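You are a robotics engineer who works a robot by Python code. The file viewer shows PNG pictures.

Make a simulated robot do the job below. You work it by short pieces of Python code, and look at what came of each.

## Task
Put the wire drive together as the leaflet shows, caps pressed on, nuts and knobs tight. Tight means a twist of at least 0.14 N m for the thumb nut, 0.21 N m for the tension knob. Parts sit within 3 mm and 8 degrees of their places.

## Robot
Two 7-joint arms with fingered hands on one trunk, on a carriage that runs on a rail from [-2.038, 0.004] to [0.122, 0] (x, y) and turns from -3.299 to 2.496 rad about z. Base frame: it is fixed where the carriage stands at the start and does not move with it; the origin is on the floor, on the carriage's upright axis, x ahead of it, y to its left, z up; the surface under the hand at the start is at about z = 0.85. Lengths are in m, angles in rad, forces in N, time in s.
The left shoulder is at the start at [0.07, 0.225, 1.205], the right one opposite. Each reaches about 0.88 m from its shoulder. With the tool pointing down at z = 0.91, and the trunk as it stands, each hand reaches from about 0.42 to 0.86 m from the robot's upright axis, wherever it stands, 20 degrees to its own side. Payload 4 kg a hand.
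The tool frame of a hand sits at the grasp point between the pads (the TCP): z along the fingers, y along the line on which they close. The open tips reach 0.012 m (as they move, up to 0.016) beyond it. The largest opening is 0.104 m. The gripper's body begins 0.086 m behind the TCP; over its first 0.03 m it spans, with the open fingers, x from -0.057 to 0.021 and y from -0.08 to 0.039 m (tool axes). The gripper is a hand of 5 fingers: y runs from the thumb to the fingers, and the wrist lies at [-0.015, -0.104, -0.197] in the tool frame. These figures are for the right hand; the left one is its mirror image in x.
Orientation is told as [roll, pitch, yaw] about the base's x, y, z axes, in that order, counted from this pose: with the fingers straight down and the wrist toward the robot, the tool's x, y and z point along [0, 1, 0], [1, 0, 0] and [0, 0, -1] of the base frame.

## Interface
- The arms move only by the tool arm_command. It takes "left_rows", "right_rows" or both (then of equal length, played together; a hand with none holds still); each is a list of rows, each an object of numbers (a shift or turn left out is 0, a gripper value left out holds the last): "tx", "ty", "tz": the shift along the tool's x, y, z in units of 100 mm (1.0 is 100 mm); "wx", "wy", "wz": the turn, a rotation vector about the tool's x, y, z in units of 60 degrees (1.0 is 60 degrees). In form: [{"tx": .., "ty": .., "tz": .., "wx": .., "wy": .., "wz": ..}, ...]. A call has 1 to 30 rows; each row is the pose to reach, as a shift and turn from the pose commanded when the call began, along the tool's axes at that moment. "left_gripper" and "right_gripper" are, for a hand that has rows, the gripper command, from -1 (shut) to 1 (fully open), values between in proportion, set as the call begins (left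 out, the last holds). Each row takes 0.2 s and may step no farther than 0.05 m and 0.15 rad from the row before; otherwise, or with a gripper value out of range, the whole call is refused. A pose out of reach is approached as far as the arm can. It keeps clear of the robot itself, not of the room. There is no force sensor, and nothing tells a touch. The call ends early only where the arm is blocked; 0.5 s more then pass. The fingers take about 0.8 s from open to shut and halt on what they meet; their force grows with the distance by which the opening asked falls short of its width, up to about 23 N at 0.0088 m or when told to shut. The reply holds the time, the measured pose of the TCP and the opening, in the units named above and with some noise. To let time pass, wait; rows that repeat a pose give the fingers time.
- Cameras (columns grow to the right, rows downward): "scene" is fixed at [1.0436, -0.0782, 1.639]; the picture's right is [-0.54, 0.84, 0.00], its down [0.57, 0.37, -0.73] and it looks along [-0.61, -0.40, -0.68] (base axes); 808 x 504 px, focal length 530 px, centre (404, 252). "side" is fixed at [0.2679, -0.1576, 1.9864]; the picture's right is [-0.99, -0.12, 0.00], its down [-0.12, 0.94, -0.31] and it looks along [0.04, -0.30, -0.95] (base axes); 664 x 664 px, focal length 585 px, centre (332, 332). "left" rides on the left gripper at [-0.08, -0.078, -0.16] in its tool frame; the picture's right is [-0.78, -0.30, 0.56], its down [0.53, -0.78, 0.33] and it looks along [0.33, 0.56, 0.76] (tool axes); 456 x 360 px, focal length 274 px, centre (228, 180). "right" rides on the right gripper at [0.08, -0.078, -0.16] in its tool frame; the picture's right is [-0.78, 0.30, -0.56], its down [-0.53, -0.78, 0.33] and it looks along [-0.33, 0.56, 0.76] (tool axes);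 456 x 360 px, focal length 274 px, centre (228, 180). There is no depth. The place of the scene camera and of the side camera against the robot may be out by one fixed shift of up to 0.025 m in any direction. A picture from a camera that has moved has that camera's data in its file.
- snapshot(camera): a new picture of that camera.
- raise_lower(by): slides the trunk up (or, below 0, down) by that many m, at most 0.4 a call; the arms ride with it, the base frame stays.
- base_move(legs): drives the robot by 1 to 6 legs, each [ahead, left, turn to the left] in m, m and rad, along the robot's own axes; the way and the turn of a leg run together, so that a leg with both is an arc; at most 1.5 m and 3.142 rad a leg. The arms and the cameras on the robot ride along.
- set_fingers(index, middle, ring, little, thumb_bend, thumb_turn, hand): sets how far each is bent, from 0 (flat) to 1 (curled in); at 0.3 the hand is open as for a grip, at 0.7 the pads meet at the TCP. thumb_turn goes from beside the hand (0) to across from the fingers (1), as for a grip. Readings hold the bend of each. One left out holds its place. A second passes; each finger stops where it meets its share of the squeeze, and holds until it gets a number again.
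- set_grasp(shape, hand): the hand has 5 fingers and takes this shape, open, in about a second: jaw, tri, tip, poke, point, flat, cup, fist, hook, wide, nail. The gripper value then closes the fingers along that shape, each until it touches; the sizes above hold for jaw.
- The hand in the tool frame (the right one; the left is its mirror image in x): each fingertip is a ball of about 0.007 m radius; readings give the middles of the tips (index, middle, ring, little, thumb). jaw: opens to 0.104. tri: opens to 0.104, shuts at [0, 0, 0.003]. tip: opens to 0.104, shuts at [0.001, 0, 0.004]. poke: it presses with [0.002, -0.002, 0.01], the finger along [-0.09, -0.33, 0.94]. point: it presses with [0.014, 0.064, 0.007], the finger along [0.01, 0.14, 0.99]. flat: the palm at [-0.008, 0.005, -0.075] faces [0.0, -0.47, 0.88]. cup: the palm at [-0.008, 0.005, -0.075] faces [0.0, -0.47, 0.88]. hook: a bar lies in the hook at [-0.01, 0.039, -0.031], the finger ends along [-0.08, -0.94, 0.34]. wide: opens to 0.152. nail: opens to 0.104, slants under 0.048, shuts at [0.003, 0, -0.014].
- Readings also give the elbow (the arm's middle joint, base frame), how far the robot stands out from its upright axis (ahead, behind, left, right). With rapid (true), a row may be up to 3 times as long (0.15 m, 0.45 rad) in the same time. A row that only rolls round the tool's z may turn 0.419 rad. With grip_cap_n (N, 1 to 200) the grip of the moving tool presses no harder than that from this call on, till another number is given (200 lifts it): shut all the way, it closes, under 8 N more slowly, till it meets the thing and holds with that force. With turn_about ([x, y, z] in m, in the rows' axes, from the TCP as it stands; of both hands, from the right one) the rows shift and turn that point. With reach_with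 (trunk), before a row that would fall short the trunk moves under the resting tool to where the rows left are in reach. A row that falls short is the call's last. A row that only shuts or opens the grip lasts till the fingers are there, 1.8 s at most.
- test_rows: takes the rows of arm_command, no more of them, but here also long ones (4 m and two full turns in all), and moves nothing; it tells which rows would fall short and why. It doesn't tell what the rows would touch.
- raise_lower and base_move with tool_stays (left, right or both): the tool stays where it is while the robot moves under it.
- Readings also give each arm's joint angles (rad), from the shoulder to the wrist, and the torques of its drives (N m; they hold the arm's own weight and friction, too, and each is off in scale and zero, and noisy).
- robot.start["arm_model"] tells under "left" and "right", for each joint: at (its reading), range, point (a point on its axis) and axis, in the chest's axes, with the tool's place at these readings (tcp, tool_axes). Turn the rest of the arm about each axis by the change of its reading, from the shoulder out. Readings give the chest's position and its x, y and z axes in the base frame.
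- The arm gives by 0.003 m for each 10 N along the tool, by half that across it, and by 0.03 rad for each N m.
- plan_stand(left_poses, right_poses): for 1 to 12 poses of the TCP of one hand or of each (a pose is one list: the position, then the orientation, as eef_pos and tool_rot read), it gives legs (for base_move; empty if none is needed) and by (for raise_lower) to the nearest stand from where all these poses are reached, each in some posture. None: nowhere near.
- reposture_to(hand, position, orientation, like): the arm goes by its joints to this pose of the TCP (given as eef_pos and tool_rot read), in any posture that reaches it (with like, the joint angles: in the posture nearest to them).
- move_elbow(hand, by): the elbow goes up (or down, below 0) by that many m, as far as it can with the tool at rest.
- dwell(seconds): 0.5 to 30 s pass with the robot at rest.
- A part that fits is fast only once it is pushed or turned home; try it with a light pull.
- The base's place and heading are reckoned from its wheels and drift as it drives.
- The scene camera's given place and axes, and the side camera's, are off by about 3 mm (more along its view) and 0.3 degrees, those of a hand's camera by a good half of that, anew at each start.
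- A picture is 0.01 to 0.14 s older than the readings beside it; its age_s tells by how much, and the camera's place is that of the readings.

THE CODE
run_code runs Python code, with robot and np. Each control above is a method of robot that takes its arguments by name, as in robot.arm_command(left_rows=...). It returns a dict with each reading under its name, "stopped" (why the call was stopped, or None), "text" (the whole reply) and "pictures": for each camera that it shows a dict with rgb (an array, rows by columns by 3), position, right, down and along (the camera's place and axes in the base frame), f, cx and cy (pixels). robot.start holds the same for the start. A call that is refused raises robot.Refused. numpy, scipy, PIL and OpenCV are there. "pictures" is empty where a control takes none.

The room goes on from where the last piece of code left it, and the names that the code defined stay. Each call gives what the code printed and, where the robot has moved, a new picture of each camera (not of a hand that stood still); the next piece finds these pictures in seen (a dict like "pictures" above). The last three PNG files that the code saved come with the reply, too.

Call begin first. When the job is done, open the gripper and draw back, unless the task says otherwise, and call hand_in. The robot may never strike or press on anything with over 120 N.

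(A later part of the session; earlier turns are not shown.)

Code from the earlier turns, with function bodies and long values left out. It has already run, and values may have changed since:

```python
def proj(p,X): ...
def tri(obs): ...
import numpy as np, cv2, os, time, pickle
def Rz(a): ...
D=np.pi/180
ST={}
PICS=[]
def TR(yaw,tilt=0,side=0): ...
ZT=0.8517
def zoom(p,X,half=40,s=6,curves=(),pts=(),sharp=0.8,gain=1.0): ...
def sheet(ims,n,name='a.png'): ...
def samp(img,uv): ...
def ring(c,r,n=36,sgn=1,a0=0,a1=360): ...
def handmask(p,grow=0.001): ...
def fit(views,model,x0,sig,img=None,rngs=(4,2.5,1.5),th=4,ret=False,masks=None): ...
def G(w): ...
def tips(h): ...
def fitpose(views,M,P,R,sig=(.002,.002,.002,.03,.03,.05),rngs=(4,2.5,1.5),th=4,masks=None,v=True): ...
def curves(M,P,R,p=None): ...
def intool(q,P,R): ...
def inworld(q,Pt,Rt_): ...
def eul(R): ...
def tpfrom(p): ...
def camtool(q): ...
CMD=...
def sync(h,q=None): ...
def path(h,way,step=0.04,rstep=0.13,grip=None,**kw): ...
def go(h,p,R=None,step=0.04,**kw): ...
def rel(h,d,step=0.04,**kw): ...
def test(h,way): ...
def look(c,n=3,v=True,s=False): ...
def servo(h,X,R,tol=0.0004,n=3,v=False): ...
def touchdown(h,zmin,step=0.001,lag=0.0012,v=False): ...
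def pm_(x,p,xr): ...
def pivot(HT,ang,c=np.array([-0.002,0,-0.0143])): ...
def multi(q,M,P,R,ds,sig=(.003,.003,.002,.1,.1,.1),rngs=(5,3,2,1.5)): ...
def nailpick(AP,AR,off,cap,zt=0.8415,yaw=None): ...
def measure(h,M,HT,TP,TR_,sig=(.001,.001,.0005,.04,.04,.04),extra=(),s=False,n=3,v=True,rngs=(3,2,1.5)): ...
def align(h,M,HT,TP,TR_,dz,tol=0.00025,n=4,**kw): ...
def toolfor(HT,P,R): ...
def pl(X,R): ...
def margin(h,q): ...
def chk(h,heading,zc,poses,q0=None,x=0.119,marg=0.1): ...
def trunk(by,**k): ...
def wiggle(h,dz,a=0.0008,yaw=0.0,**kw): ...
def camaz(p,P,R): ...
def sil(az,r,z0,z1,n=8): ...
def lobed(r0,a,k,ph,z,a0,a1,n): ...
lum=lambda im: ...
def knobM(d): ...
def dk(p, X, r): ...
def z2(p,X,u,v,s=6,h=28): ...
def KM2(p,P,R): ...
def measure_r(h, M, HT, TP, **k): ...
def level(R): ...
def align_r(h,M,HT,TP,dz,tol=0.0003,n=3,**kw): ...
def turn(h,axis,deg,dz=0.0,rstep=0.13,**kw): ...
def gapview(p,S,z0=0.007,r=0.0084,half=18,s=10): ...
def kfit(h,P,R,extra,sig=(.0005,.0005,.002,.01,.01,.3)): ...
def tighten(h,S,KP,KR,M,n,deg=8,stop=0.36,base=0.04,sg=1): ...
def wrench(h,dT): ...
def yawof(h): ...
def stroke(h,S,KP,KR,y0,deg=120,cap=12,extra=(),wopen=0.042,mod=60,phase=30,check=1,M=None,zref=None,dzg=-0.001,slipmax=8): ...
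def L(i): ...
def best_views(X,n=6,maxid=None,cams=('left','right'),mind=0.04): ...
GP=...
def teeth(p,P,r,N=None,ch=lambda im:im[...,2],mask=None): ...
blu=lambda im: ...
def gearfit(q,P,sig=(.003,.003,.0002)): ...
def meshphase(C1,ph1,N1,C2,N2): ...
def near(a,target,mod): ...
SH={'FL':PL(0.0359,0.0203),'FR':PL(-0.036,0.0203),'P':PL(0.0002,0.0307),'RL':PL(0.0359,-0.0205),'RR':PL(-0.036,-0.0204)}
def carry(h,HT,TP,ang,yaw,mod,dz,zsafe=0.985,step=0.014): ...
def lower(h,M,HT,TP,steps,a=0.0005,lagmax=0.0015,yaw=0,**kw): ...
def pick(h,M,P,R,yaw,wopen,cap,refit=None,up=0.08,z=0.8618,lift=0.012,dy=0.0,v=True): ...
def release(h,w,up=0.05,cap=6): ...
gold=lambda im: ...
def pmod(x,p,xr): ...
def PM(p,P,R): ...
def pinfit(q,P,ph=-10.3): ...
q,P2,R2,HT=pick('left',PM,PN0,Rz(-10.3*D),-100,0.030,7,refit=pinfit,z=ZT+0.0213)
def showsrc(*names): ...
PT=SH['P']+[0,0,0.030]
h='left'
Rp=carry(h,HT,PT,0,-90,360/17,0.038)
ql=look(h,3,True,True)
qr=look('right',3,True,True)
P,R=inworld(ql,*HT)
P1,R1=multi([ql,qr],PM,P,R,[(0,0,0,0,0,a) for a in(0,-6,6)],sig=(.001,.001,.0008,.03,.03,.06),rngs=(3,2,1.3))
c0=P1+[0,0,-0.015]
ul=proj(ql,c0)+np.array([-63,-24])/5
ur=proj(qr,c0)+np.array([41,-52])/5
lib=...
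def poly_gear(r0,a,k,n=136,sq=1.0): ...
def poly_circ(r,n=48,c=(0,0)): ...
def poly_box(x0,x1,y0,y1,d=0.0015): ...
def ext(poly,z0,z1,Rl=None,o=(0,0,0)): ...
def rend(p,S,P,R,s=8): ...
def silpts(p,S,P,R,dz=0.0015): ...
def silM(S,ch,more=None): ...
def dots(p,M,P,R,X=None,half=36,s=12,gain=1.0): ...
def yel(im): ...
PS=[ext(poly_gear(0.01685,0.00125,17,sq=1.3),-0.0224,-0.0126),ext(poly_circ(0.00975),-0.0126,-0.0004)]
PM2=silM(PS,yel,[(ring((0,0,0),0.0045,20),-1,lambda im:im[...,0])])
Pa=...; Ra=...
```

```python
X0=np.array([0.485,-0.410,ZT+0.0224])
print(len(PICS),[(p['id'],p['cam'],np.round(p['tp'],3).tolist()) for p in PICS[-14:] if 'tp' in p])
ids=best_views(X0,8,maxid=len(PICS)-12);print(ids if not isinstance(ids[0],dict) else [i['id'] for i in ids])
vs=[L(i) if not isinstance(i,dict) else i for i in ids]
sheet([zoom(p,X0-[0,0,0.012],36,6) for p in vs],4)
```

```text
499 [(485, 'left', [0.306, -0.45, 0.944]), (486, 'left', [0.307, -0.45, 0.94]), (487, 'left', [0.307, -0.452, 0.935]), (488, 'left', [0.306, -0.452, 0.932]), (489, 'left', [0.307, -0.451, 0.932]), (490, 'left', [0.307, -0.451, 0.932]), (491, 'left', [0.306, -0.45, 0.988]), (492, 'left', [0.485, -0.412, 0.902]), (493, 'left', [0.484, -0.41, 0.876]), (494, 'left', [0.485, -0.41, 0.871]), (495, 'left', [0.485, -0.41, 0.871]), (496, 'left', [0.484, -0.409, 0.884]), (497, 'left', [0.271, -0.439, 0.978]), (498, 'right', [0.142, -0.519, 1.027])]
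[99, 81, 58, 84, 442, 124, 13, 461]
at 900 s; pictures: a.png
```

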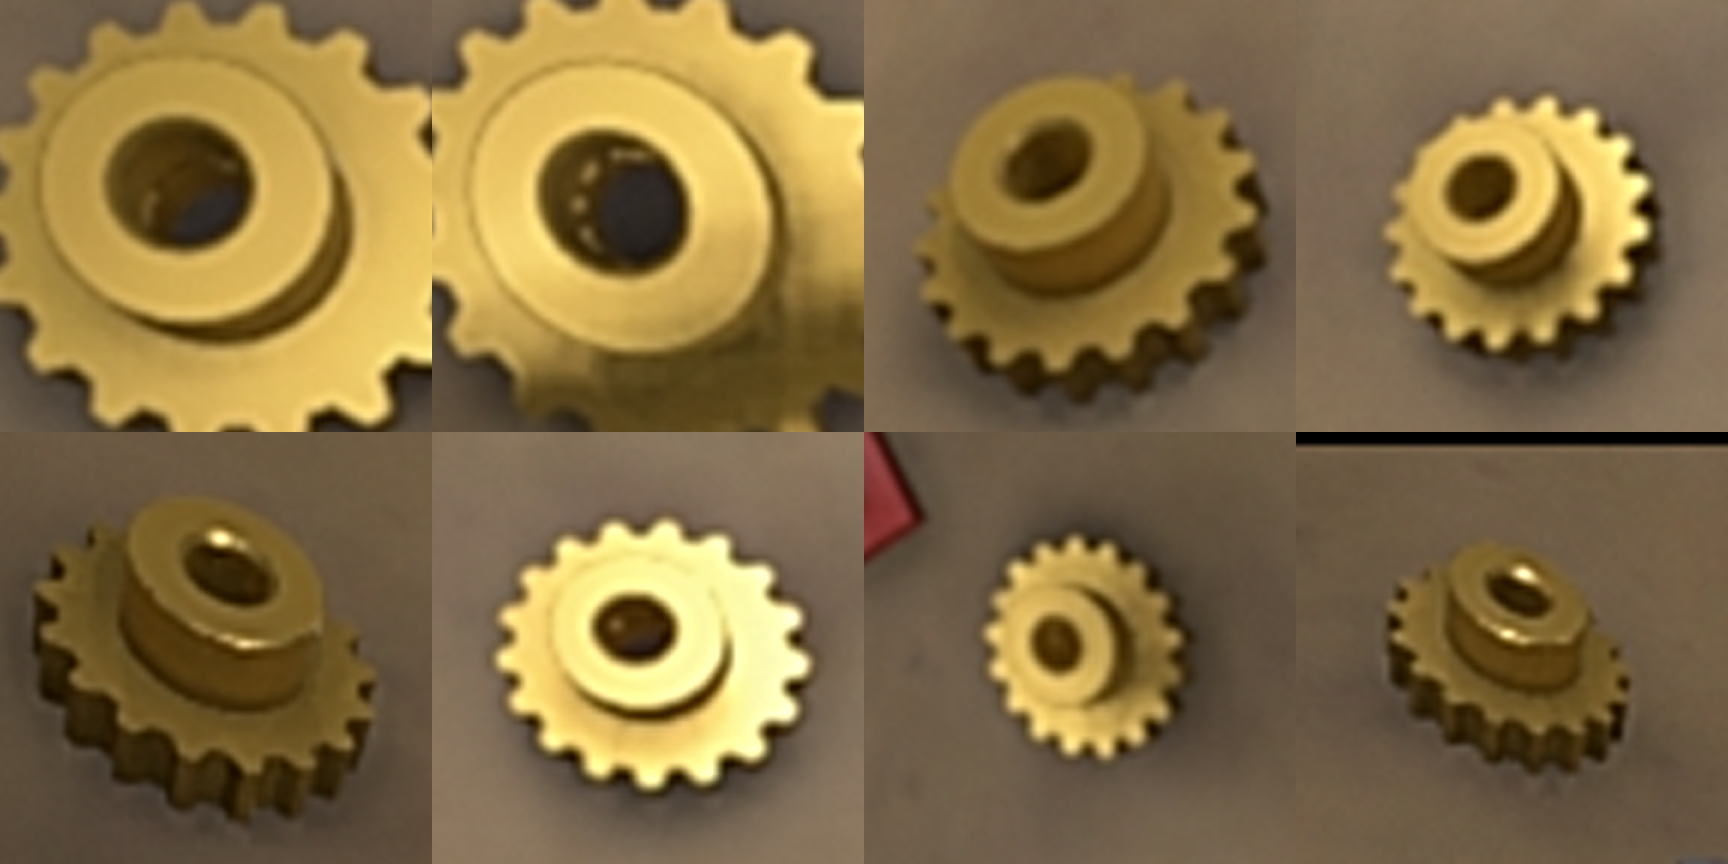

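```python
uv=proj(ql,c0);ims=[]
for i in(495,496,497):
    p=L(i);ims.append(zoom(p,uv,32,9))
for i in(495,496,497):
    p=L(i);H0=intool(ql,Pa,Ra)
    Pi,Ri=fitpose(p,PM2,*inworld(p,*H0),sig=(.001,.001,.001,.1,.1,.1),rngs=(3,2,1.3));print(i,Pi,eul(Ri),np.round(intool(p,Pi,Ri)[0]*1e3,2))
    im=zoom(p,uv,32,9)
    for c in curves(PM2,*inworld(p,*H0),p):
        for u in (proj(p,c)-uv+32)*9-0.5:cv2.circle(im,(int(round(u[0])),int(round(u[1]))),1,(0,255,255),-1)
    ims.append(im)
sheet(ims,3)
```

```text
fit n 56 med px 0.24 d mm [ 0.89 -1.06 -1.78] deg [ 0.4 -0.7  3.8] sd [0.28 0.38 0.66] [0.7 0.5 0.5]
495 [ 0.4866 -0.4122  0.8717] [-2.3 -2.  -7.1] [1.87 1.73 0.77]
 fit n 56 med px 0.28 d mm [ 1.2  -0.16 -1.55] deg [-1.4 -0.3  2.3] sd [0.26 0.39 0.66] [0.7 0.5 0.5]
496 [ 0.4866 -0.4107  0.8839] [-4.1 -2.  -8.6] [2.02 0.79 0.54]
 fit n 57 med px 0.29 d mm [ 0.65 -0.33 -1.25] deg [ 0. -2.  3.] sd [0.32 0.33 0.64] [0.6 0.4 0.6]
497 [ 0.2736 -0.4414  0.9773] [-2.3 -5.5  0.5] [1.42 1.17 0.27]
at 900 s; pictures: a.png
```

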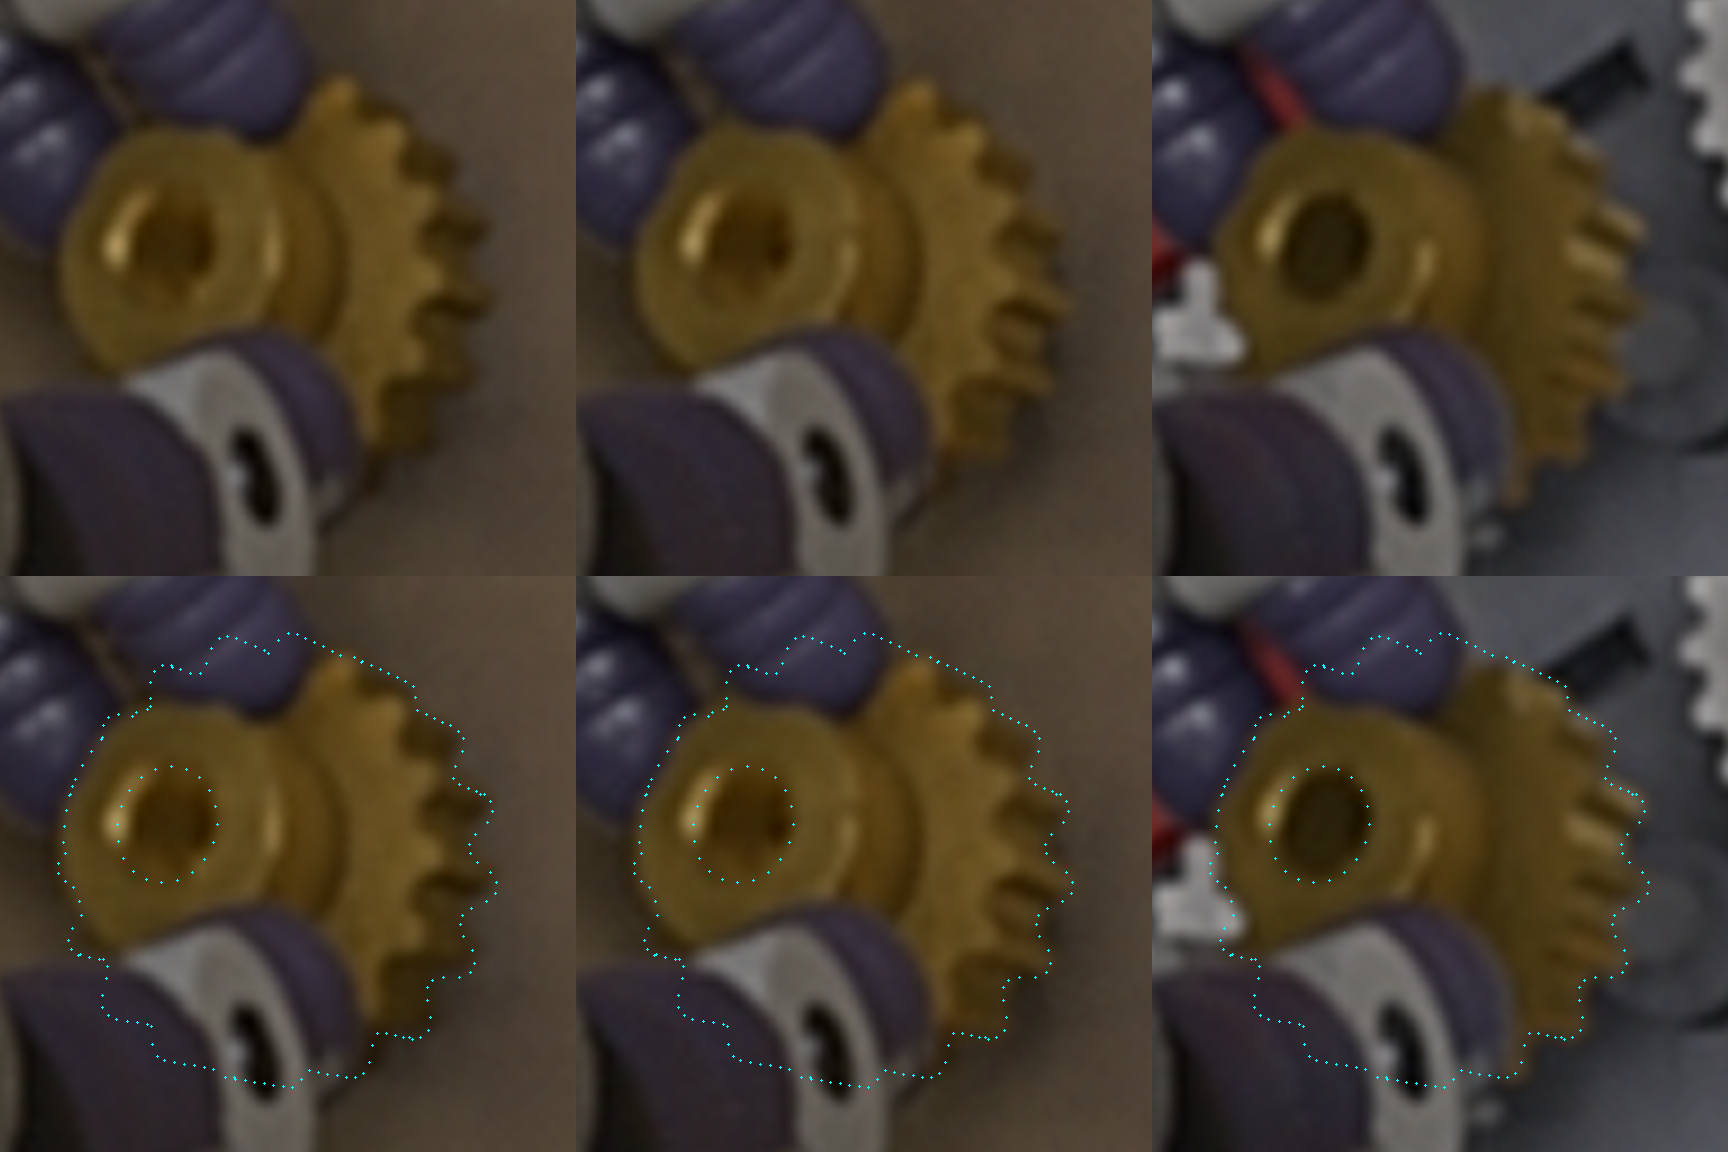

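```python
pt,Rt=camtool(ql)
HT=(Rt.T@(np.array([0.2722,-0.4409,0.9790])-pt),Rt.T@Rz(-1*D));print(HT[0])
X,Rr=toolfor(HT,PT+[0,0,0.0205],Rz(0));go(h,X,Rr,0.004)
ql=servo(h,X,Rr,tol=0.0003,n=2);qr=look('right',3)
P,R=inworld(ql,*HT);print(np.round((P-PT)*1e3,2),eul(R))
Pa,Ra=fitpose([ql,qr],PM2,P,R,sig=(.001,.001,.001,.02,.02,.1),rngs=(3,2,1.3));print(np.round((Pa-PT)*1e3,2),eul(Ra))
sheet([dots(p,PM2,P,R,P-[0,0,0.018]) for p in(ql,qr)],2)
```

```text
[ 0.0001  0.0007 -0.0015]
servo left left over mm [-0.43 -0.34 -0.28] (22, 66)
look right (42, 97) TCP [ 142.2 -519.3 1029. ] -cmd mm [ 0.  -0.1  0.5] mrad [0.8 1.3 0.2] w 0.046
[ 0.43  0.34 20.78] [ 0.  0. -0.]
 fit n 164 med px 0.32 d mm [ 1.1  -0.55 -0.69] deg [-0.2 -3.9  1.4] sd [0.14 0.08 0.1 ] [0.3 0.4 0.3]
[ 1.53 -0.21 20.09] [-0.2 -3.9  1.4]
at 902 s; pictures: scene, left, side, a.png
```

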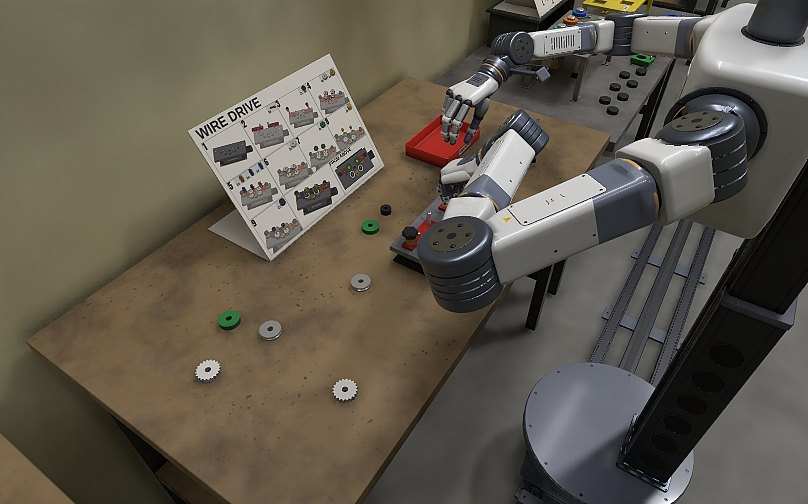

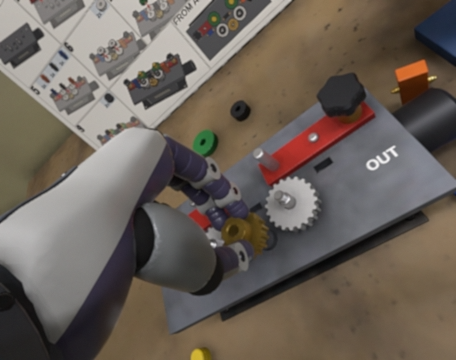

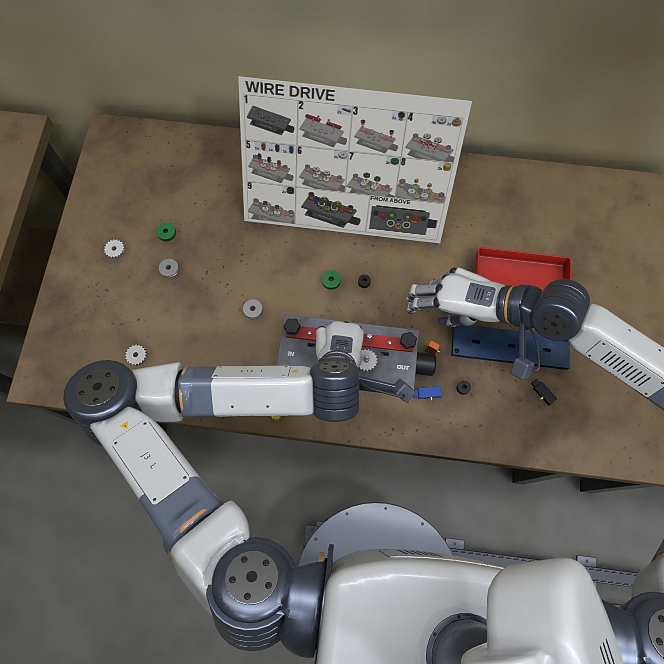

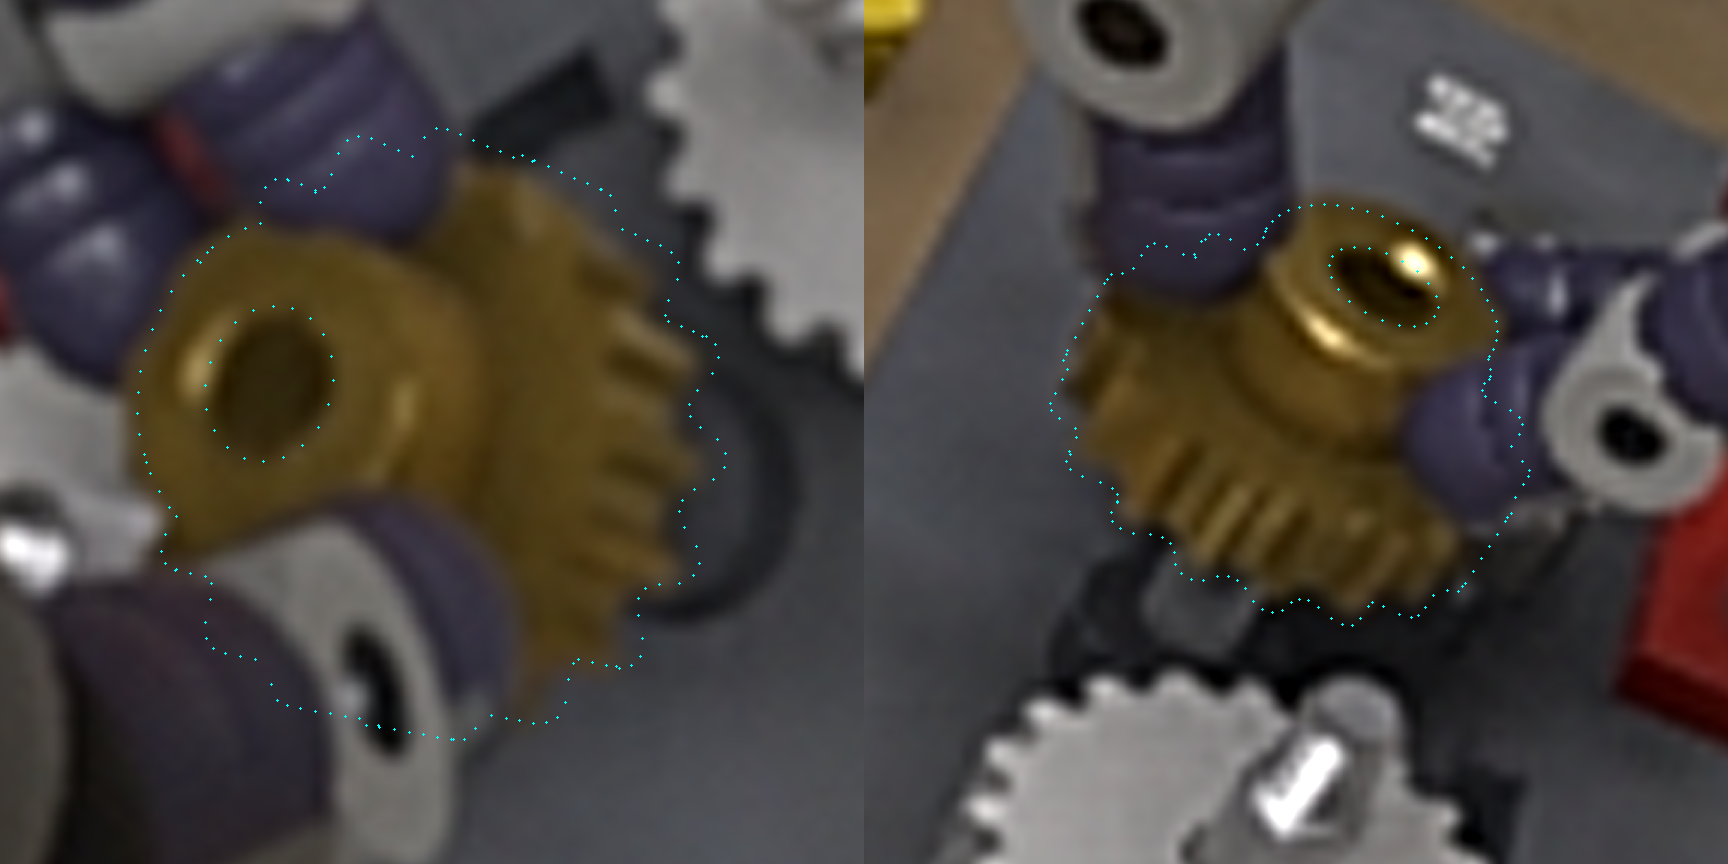

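```python
vs=[L(i) for i in(442,461,58,84,492,493)]
x=fit(vs,lambda x,p,xr:[(ring(x[:3],0.0046,24),-1,lambda im:im[...,0])],X0,(.003,.003,.002),rngs=(5,3,1.5));print(x,x[2]-ZT,fit.info['med'])
Pb,Rb=fitpose(vs,PM2,x,Rz(-10.3*D),sig=(.0001,.0001,.0001,.001,.001,.1),rngs=(2,1.3))
sheet([dots(p,PM2,Pb,Rb,Pb-[0,0,0.012],36,8) for p in vs],3)
```

```text
[ 0.4852 -0.4104  0.8735] 0.021812696065728332 0.24812508835204092
 fit n 730 med px 0.39 d mm [ 0.23 -0.11  0.59] deg [-0.1 -0.   0. ] sd [0.02 0.02 0.03] [0.1 0.1 0.1]
at 902 s; pictures: a.png
```

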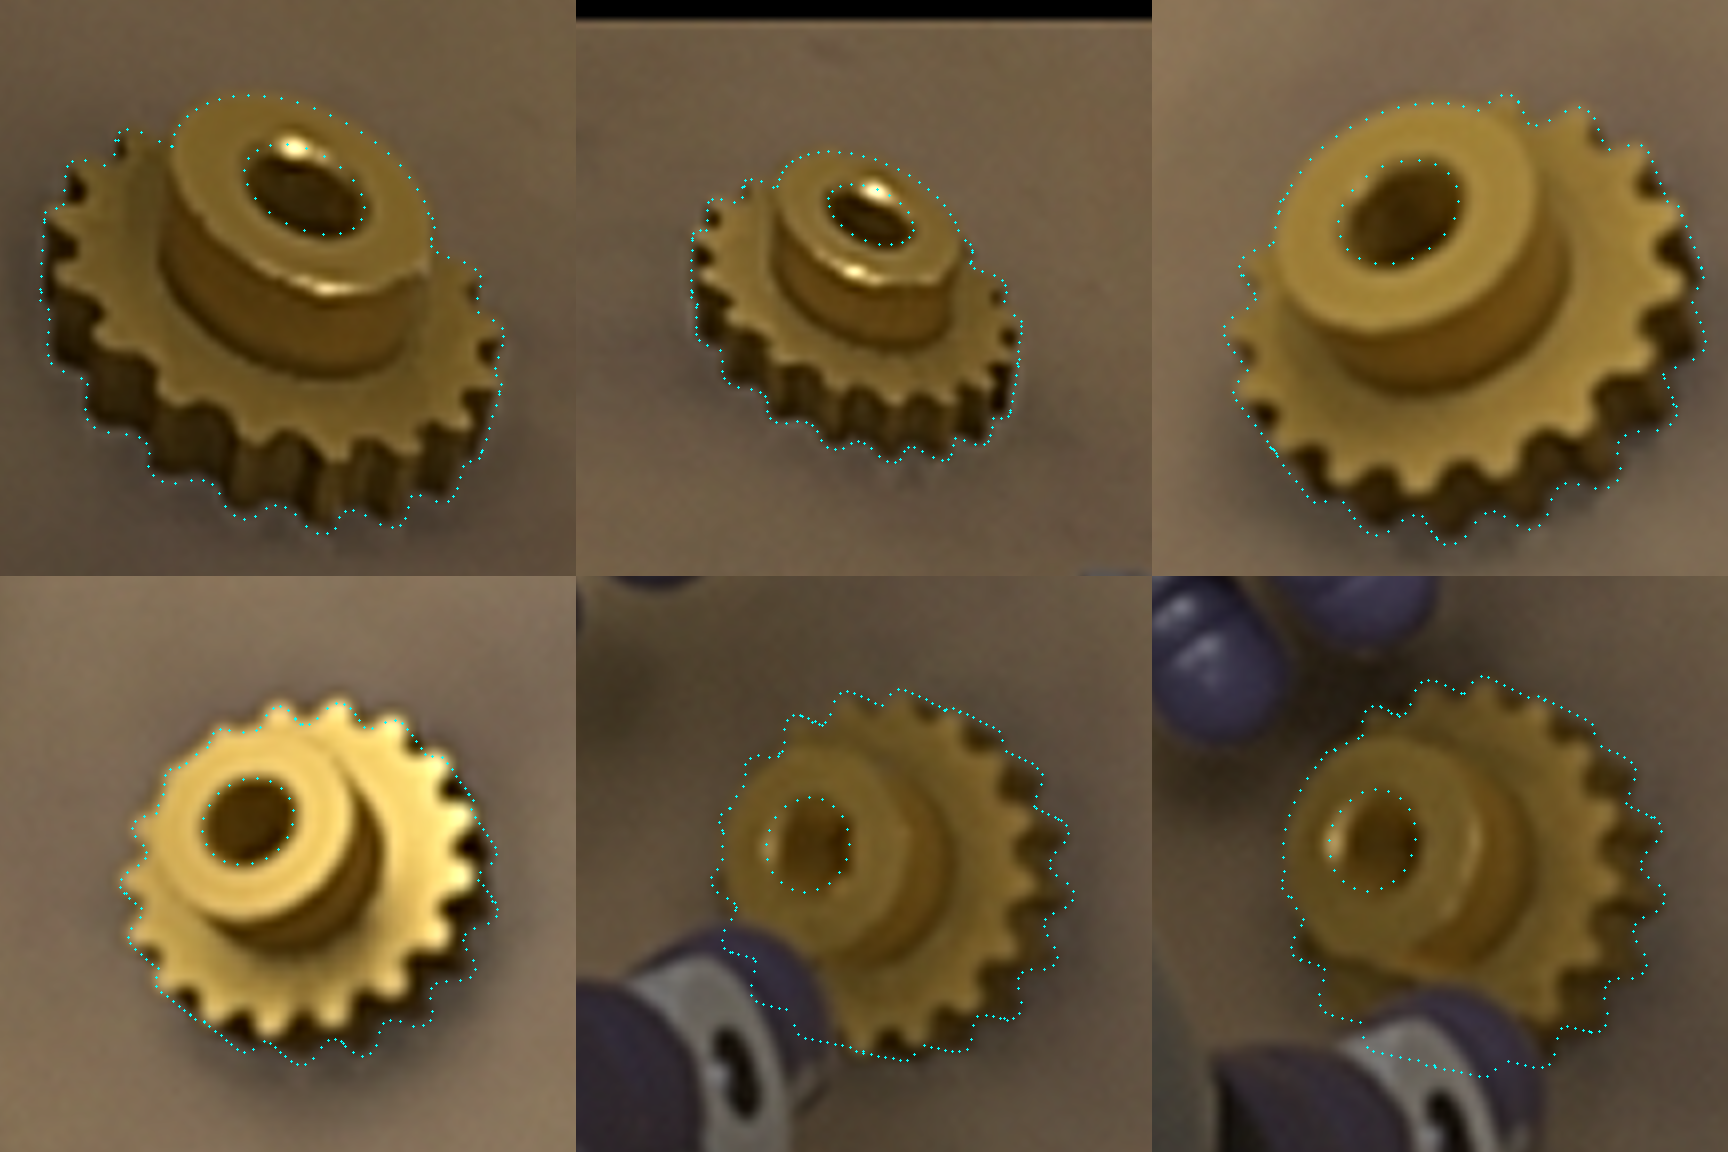

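```python
rel(h,[-0.0007,-0.0001,0])
def down(h,steps,a=0.0006,lagmax=0.0016,yaw=0,ref=None):
    for dz in steps:
        if dz<0: rel(h,[0,0,dz],0.002)
        else: wiggle(h,dz,a,yaw)
        q=look(h,2,False);pt,Rt=camtool(q);lag=pt[2]-CMD[h][0][2]
        s='' if ref is None else 'part-target '+str(np.round((inworld(q,*ref[0])[0]-ref[1])*1e3,1))
        print('tcp-cmd',np.round((pt-CMD[h][0])*1e3,1),s,q['nf'],ST[h+'_gripper_width'])
        if lag>lagmax:break
    return q
ql=down(h,[-0.002,0.003,0.003],ref=(HT,PT));qr=look('right',3,False)
P,R=inworld(ql,*HT)
sheet([dots(p,PM2,P,R,P-[0,0,0.018]) for p in(ql,qr)],2)
```

```text
tcp-cmd [-0.6  0.  -0.4] part-target [-0.9  0.3 18.4] (23, 67) 0.0114
tcp-cmd [-1.1  0.   0.1] part-target [-1.3  0.3 15.9] (23, 67) 0.0142
tcp-cmd [-0.5 -0.  -0.3] part-target [-0.7  0.2 12.5] (23, 67) 0.0143
at 906 s; pictures: scene, left, side, a.png
```

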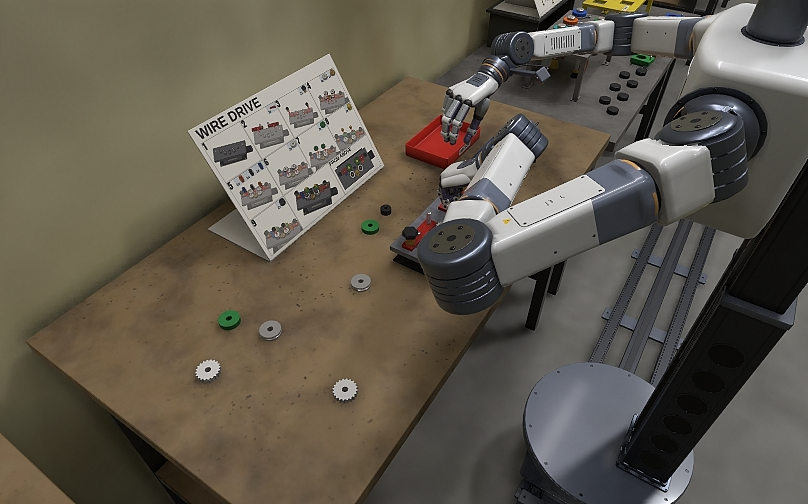

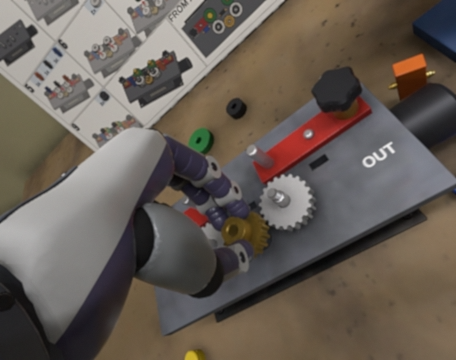

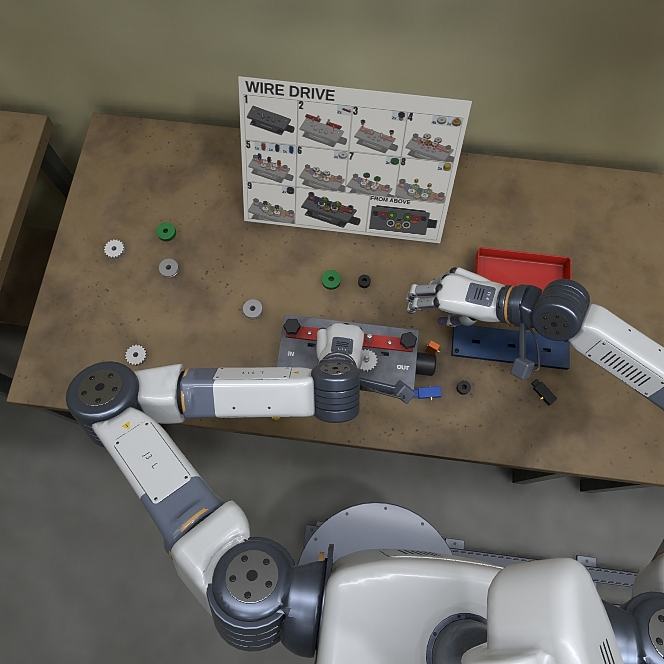

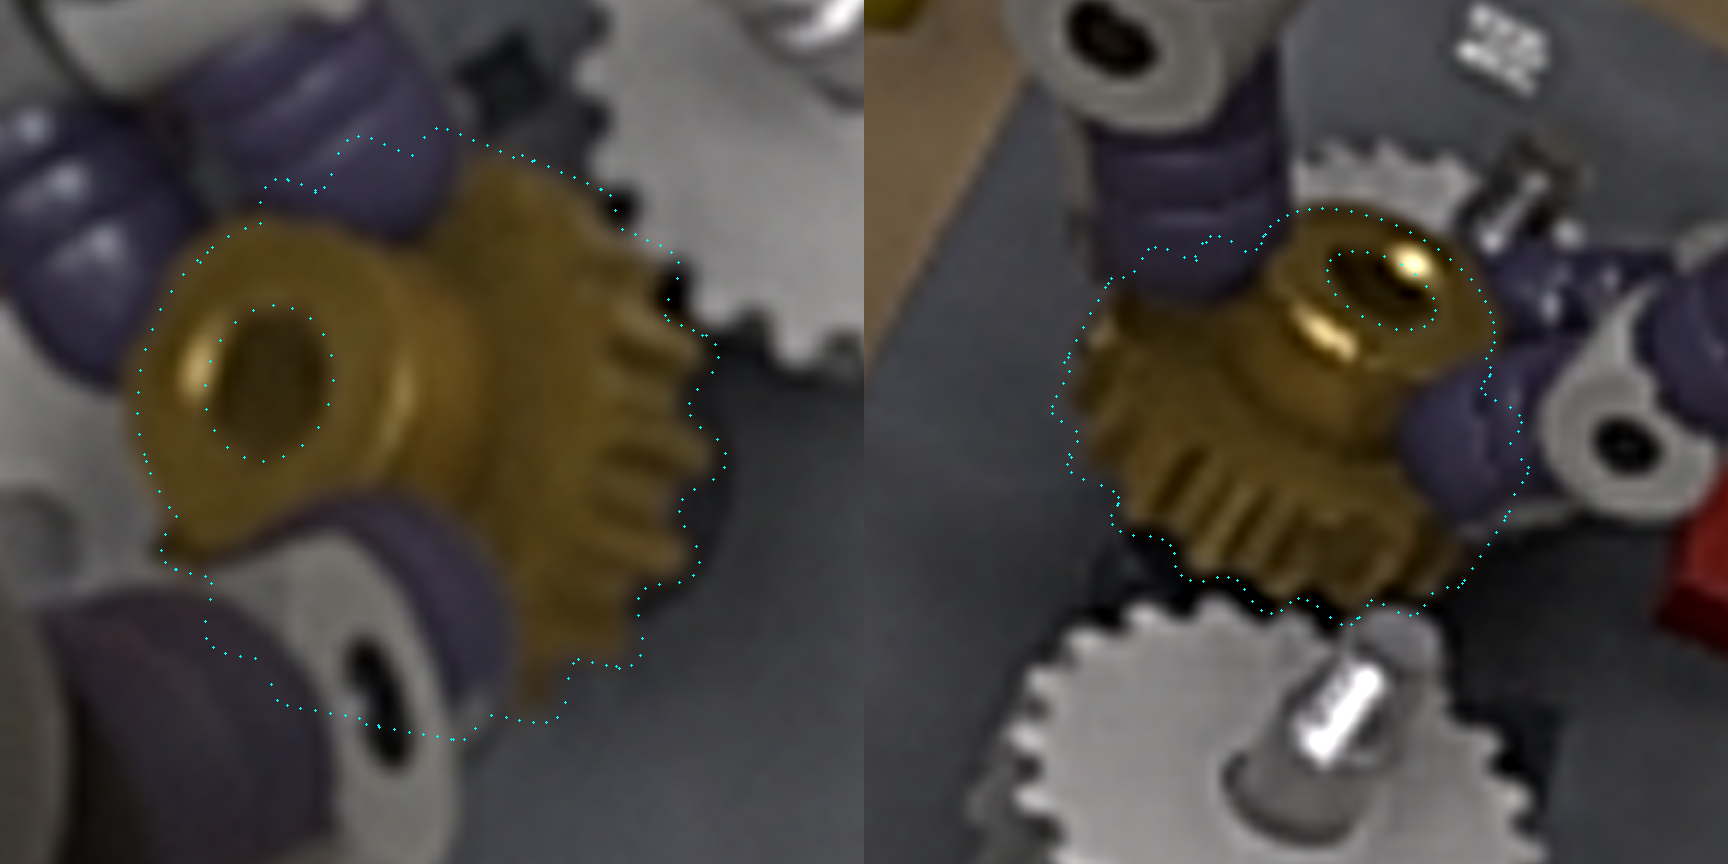

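```python
rel(h,[0.0003,-0.0002,0])
ql=down(h,[0.002,0.002,0.003,0.003,0.002,0.001],a=0.0005,yaw=2,ref=(HT,PT));qr=look('right',3,False)
P,R=inworld(ql,*HT)
sheet([dots(p,PM2,P,R,P-[0,0,0.018]) for p in(ql,qr)],2)
```

```text
tcp-cmd [-0.8 -0.2 -0.4] part-target [-0.7 -0.2 10.4] (23, 66) 0.0143
tcp-cmd [-0.5 -0.1 -0.5] part-target [-0.5 -0.   8.3] (23, 67) 0.0143
tcp-cmd [-1.3  0.1  0.4] part-target [-1.2  0.2  6.2] (22, 67) 0.0143
tcp-cmd [-1.3 -0.1  0.2] part-target [-1.3 -0.1  3. ] (22, 67) 0.0128
tcp-cmd [-0.7 -0.  -0. ] part-target [-0.7  0.   0.7] (22, 67) 0.0127
tcp-cmd [-1.3  0.4  0.1] part-target [-1.2  0.4 -0.1] (21, 66) 0.0132
at 913 s; pictures: scene, left, side, a.png
```

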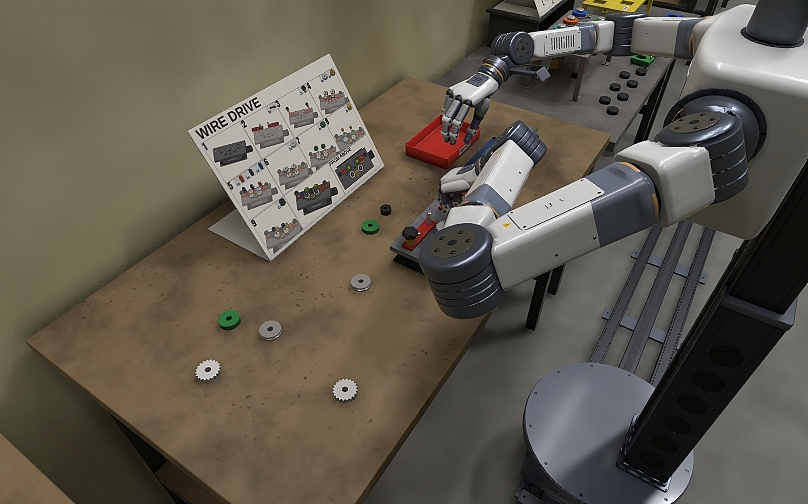

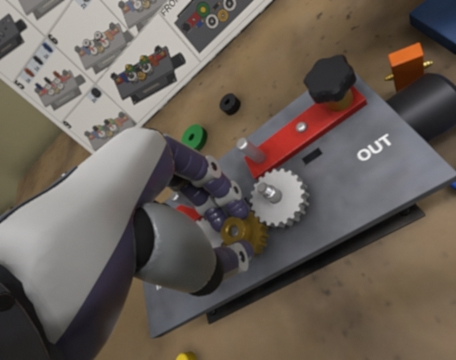

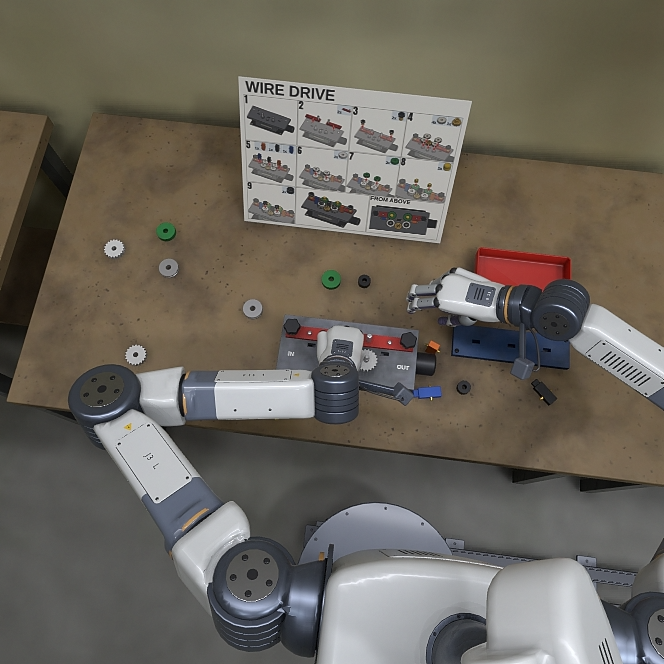

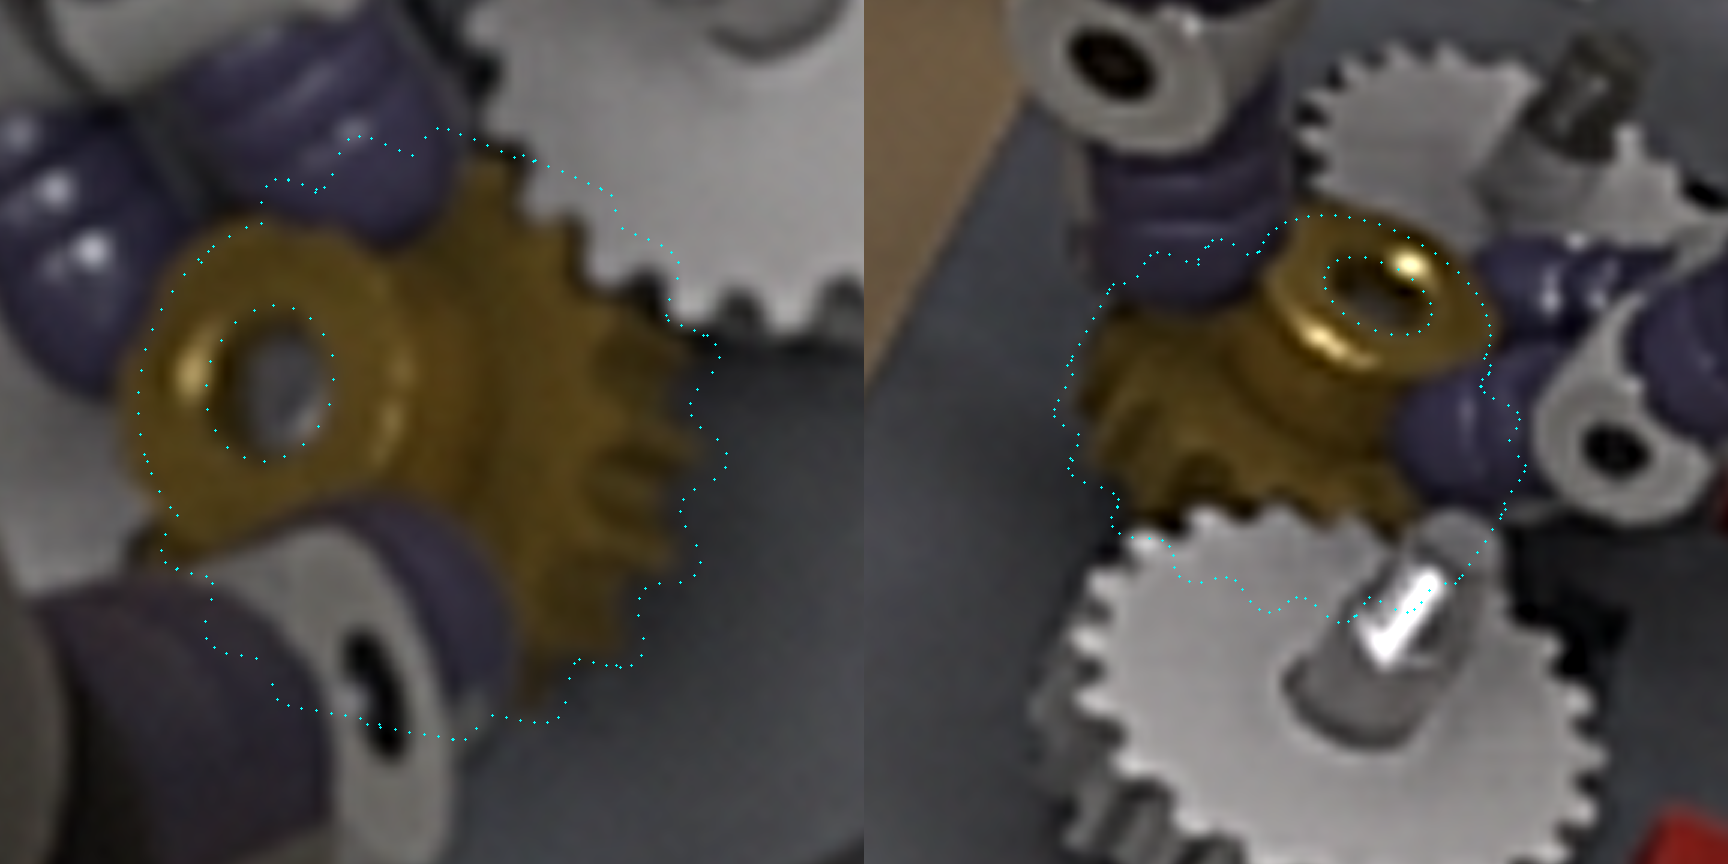

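```python
ql=down(h,[-0.001,-0.001],ref=(HT,PT),lagmax=0.001)
release(h,0.028,0.06)
go(h,(0.31,-0.45,1.0),TR(-110),grip=G(0.048))
ql=look(h,3,True,True);qr=look('right',3,True,True)
x=fit([ql,qr],lambda x,p,xr:[(ring(x[:3],0.0046,24),-1,lambda im:im[...,0])],PT,(.002,.002,.002),rngs=(3,1.5));print('pinion bore',np.round((x-SH['P'])*1e3,1))
GPH={}
for k in('FL','FR'):
    GT=SH[k]+[0,0,0.0176];print(k,[np.round(teeth(p,GT,0.0203,20,mask=handmask(p,0.002))[1:],1) for p in(ql,qr)])
sheet([zoom(p,SH['P']+[0,0,0.018],(90,60),4.5) for p in(ql,qr)],2)
```

```text
tcp-cmd [-1.1  0.2  0.8] part-target [-1.1  0.2 -0.5] (21, 67) 0.0132
tcp-cmd [-1.1  0.2  1.7] part-target [-1.1  0.3 -0.5] (19, 67) 0.0132
look left (24, 93) TCP [ 308.6 -449.7  999.6] -cmd mm [-1.4  0.3 -0.4] mrad [ 0.5  0.2 -0.8] w 0.0465
look right (42, 104) TCP [ 142.3 -519.  1029.2] -cmd mm [0.1 0.2 0.7] mrad [1.  1.2 0. ] w 0.046
pinion bore [-0.1  0.4 29.1]
FL [array([-3.4, 52.6]), array([-4.1, 29.1])]
FR [array([-6.1, 67.7]), array([-6.9, 29.9])]
at 919 s; pictures: scene, left, side, a.png
```

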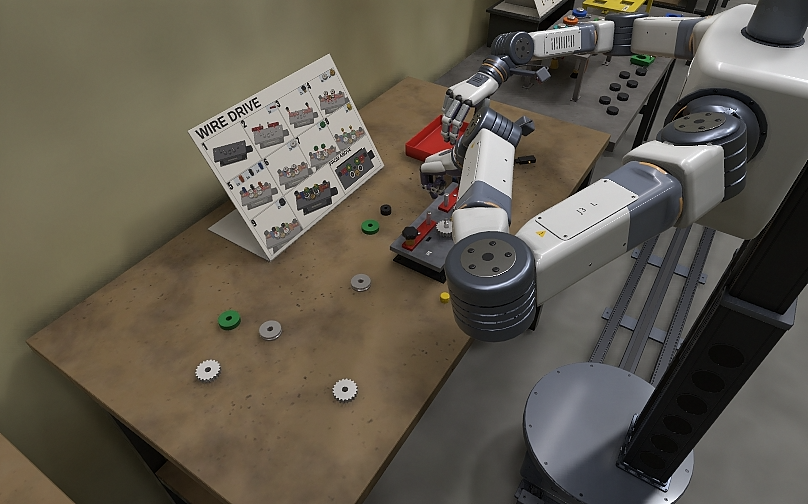

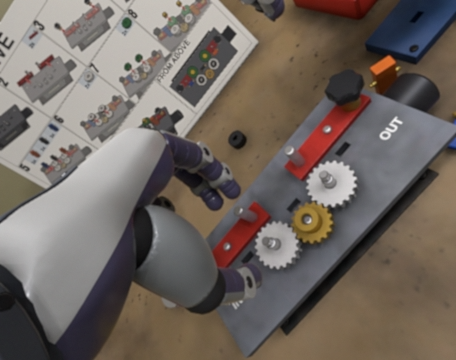

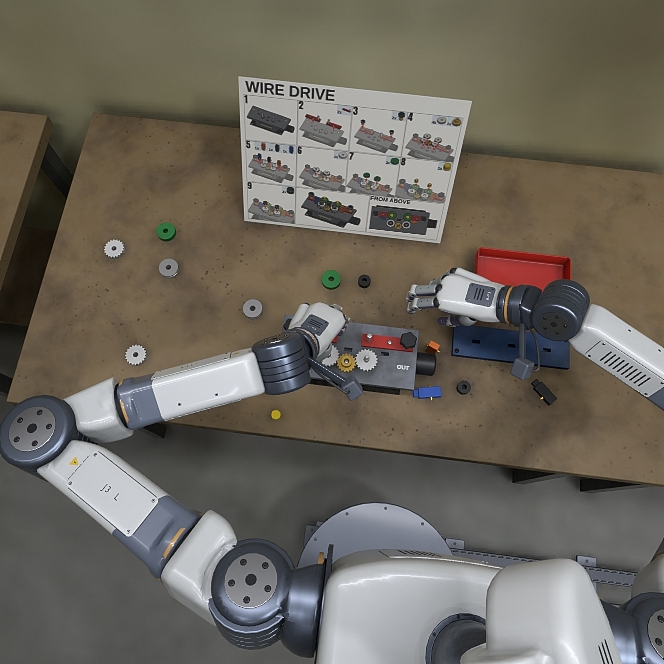

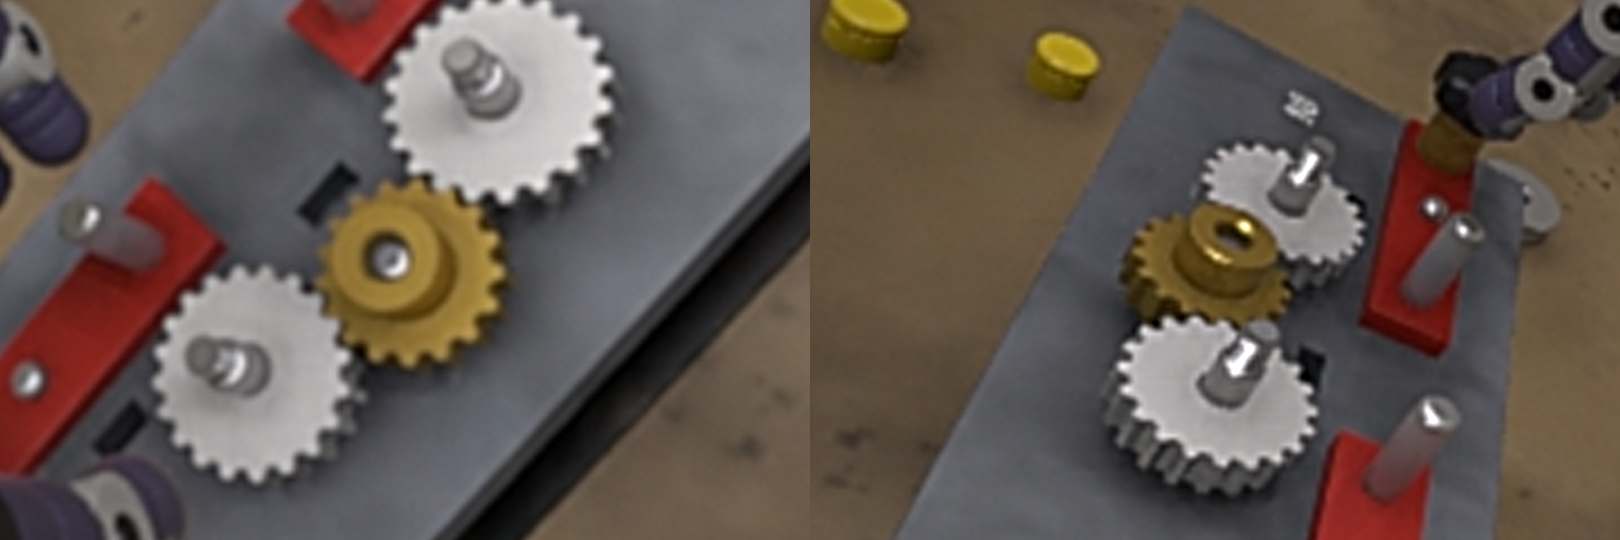

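```python
PHR={'RL':meshphase(SH['FL'],-3.5,20,SH['RL'],20),'RR':meshphase(SH['FR'],-6.2,20,SH['RR'],20)};print(PHR,GP)
for k in 'BA':
  for yw in(-60,-80,-100,-120):
    X=np.array([GP[k][0],GP[k][1],0.8618]);print(k,yw,test('left',[(X+[0,0,0.1],TR(yw)),(X,TR(yw))]).split('\nleft fing')[0][:330])
for k,yw in(('RL',-150),('RR',-145)):
    X=SH[k]+[0,0,0.0176];print(k,test('left',[(X+[0,0,0.06],TR(yw)),(X,TR(yw))]))
```

```text
{'RL': np.float64(12.236870647218836), 'RR': np.float64(14.936870647218882)} {'D': array([ 0.3306, -0.3462,  0.8619]), 'B': array([ 0.6879, -0.4241,  0.8617]), 'C': array([ 0.4463, -0.6277,  0.8617]), 'A': array([ 0.7853, -0.646 ,  0.8597])}
B -60 every row is in reach
B -80 every row is in reach
B -100 every row is in reach
B -120 every row is in reach
A -60 every row is in reach
A -80 left hand would fall short: row 2 (row 2: the arm is stretched; short by 0.033 m and 0.0 rad; the last pose is in reach with the trunk moved by -0.05 m; with reach_with the robot looks for a place from which the rows are in reach)
A -100 left hand would fall short: row 1, 2 (row 1: the arm is stretched; short by 0.019 m and 0.0 rad; no clear posture reaches the last pose from here; with reach_with the robot looks for a place from which the rows are in reach)
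A -120 left hand would fall short: row 1, 2 (row 1: joint 4 at its end (1 is at the shoulder); short by 0.055 m and 0.017 rad; no clear posture reaches the last pose from here; with reach_with the robot looks for a place from which the rows are in reach)
RL every row is in reach
left fingertips at the last pose, as now bent (base frame): [[0.277, -0.499, 0.928], [0.286, -0.515, 0.927], [0.327, -0.509, 0.987], [0.334, -0.519, 0.993], [0.335, -0.477, 0.928]]
RR every row is in reach
left fingertips at the last pose, as now bent (base frame): [[0.205, -0.501, 0.928], [0.216, -0.516, 0.928], [0.256, -0.508, 0.988], [0.264, -0.517, 0.994], [0.262, -0.474, 0.929]]
at 919 s; pictures: scene, side
```

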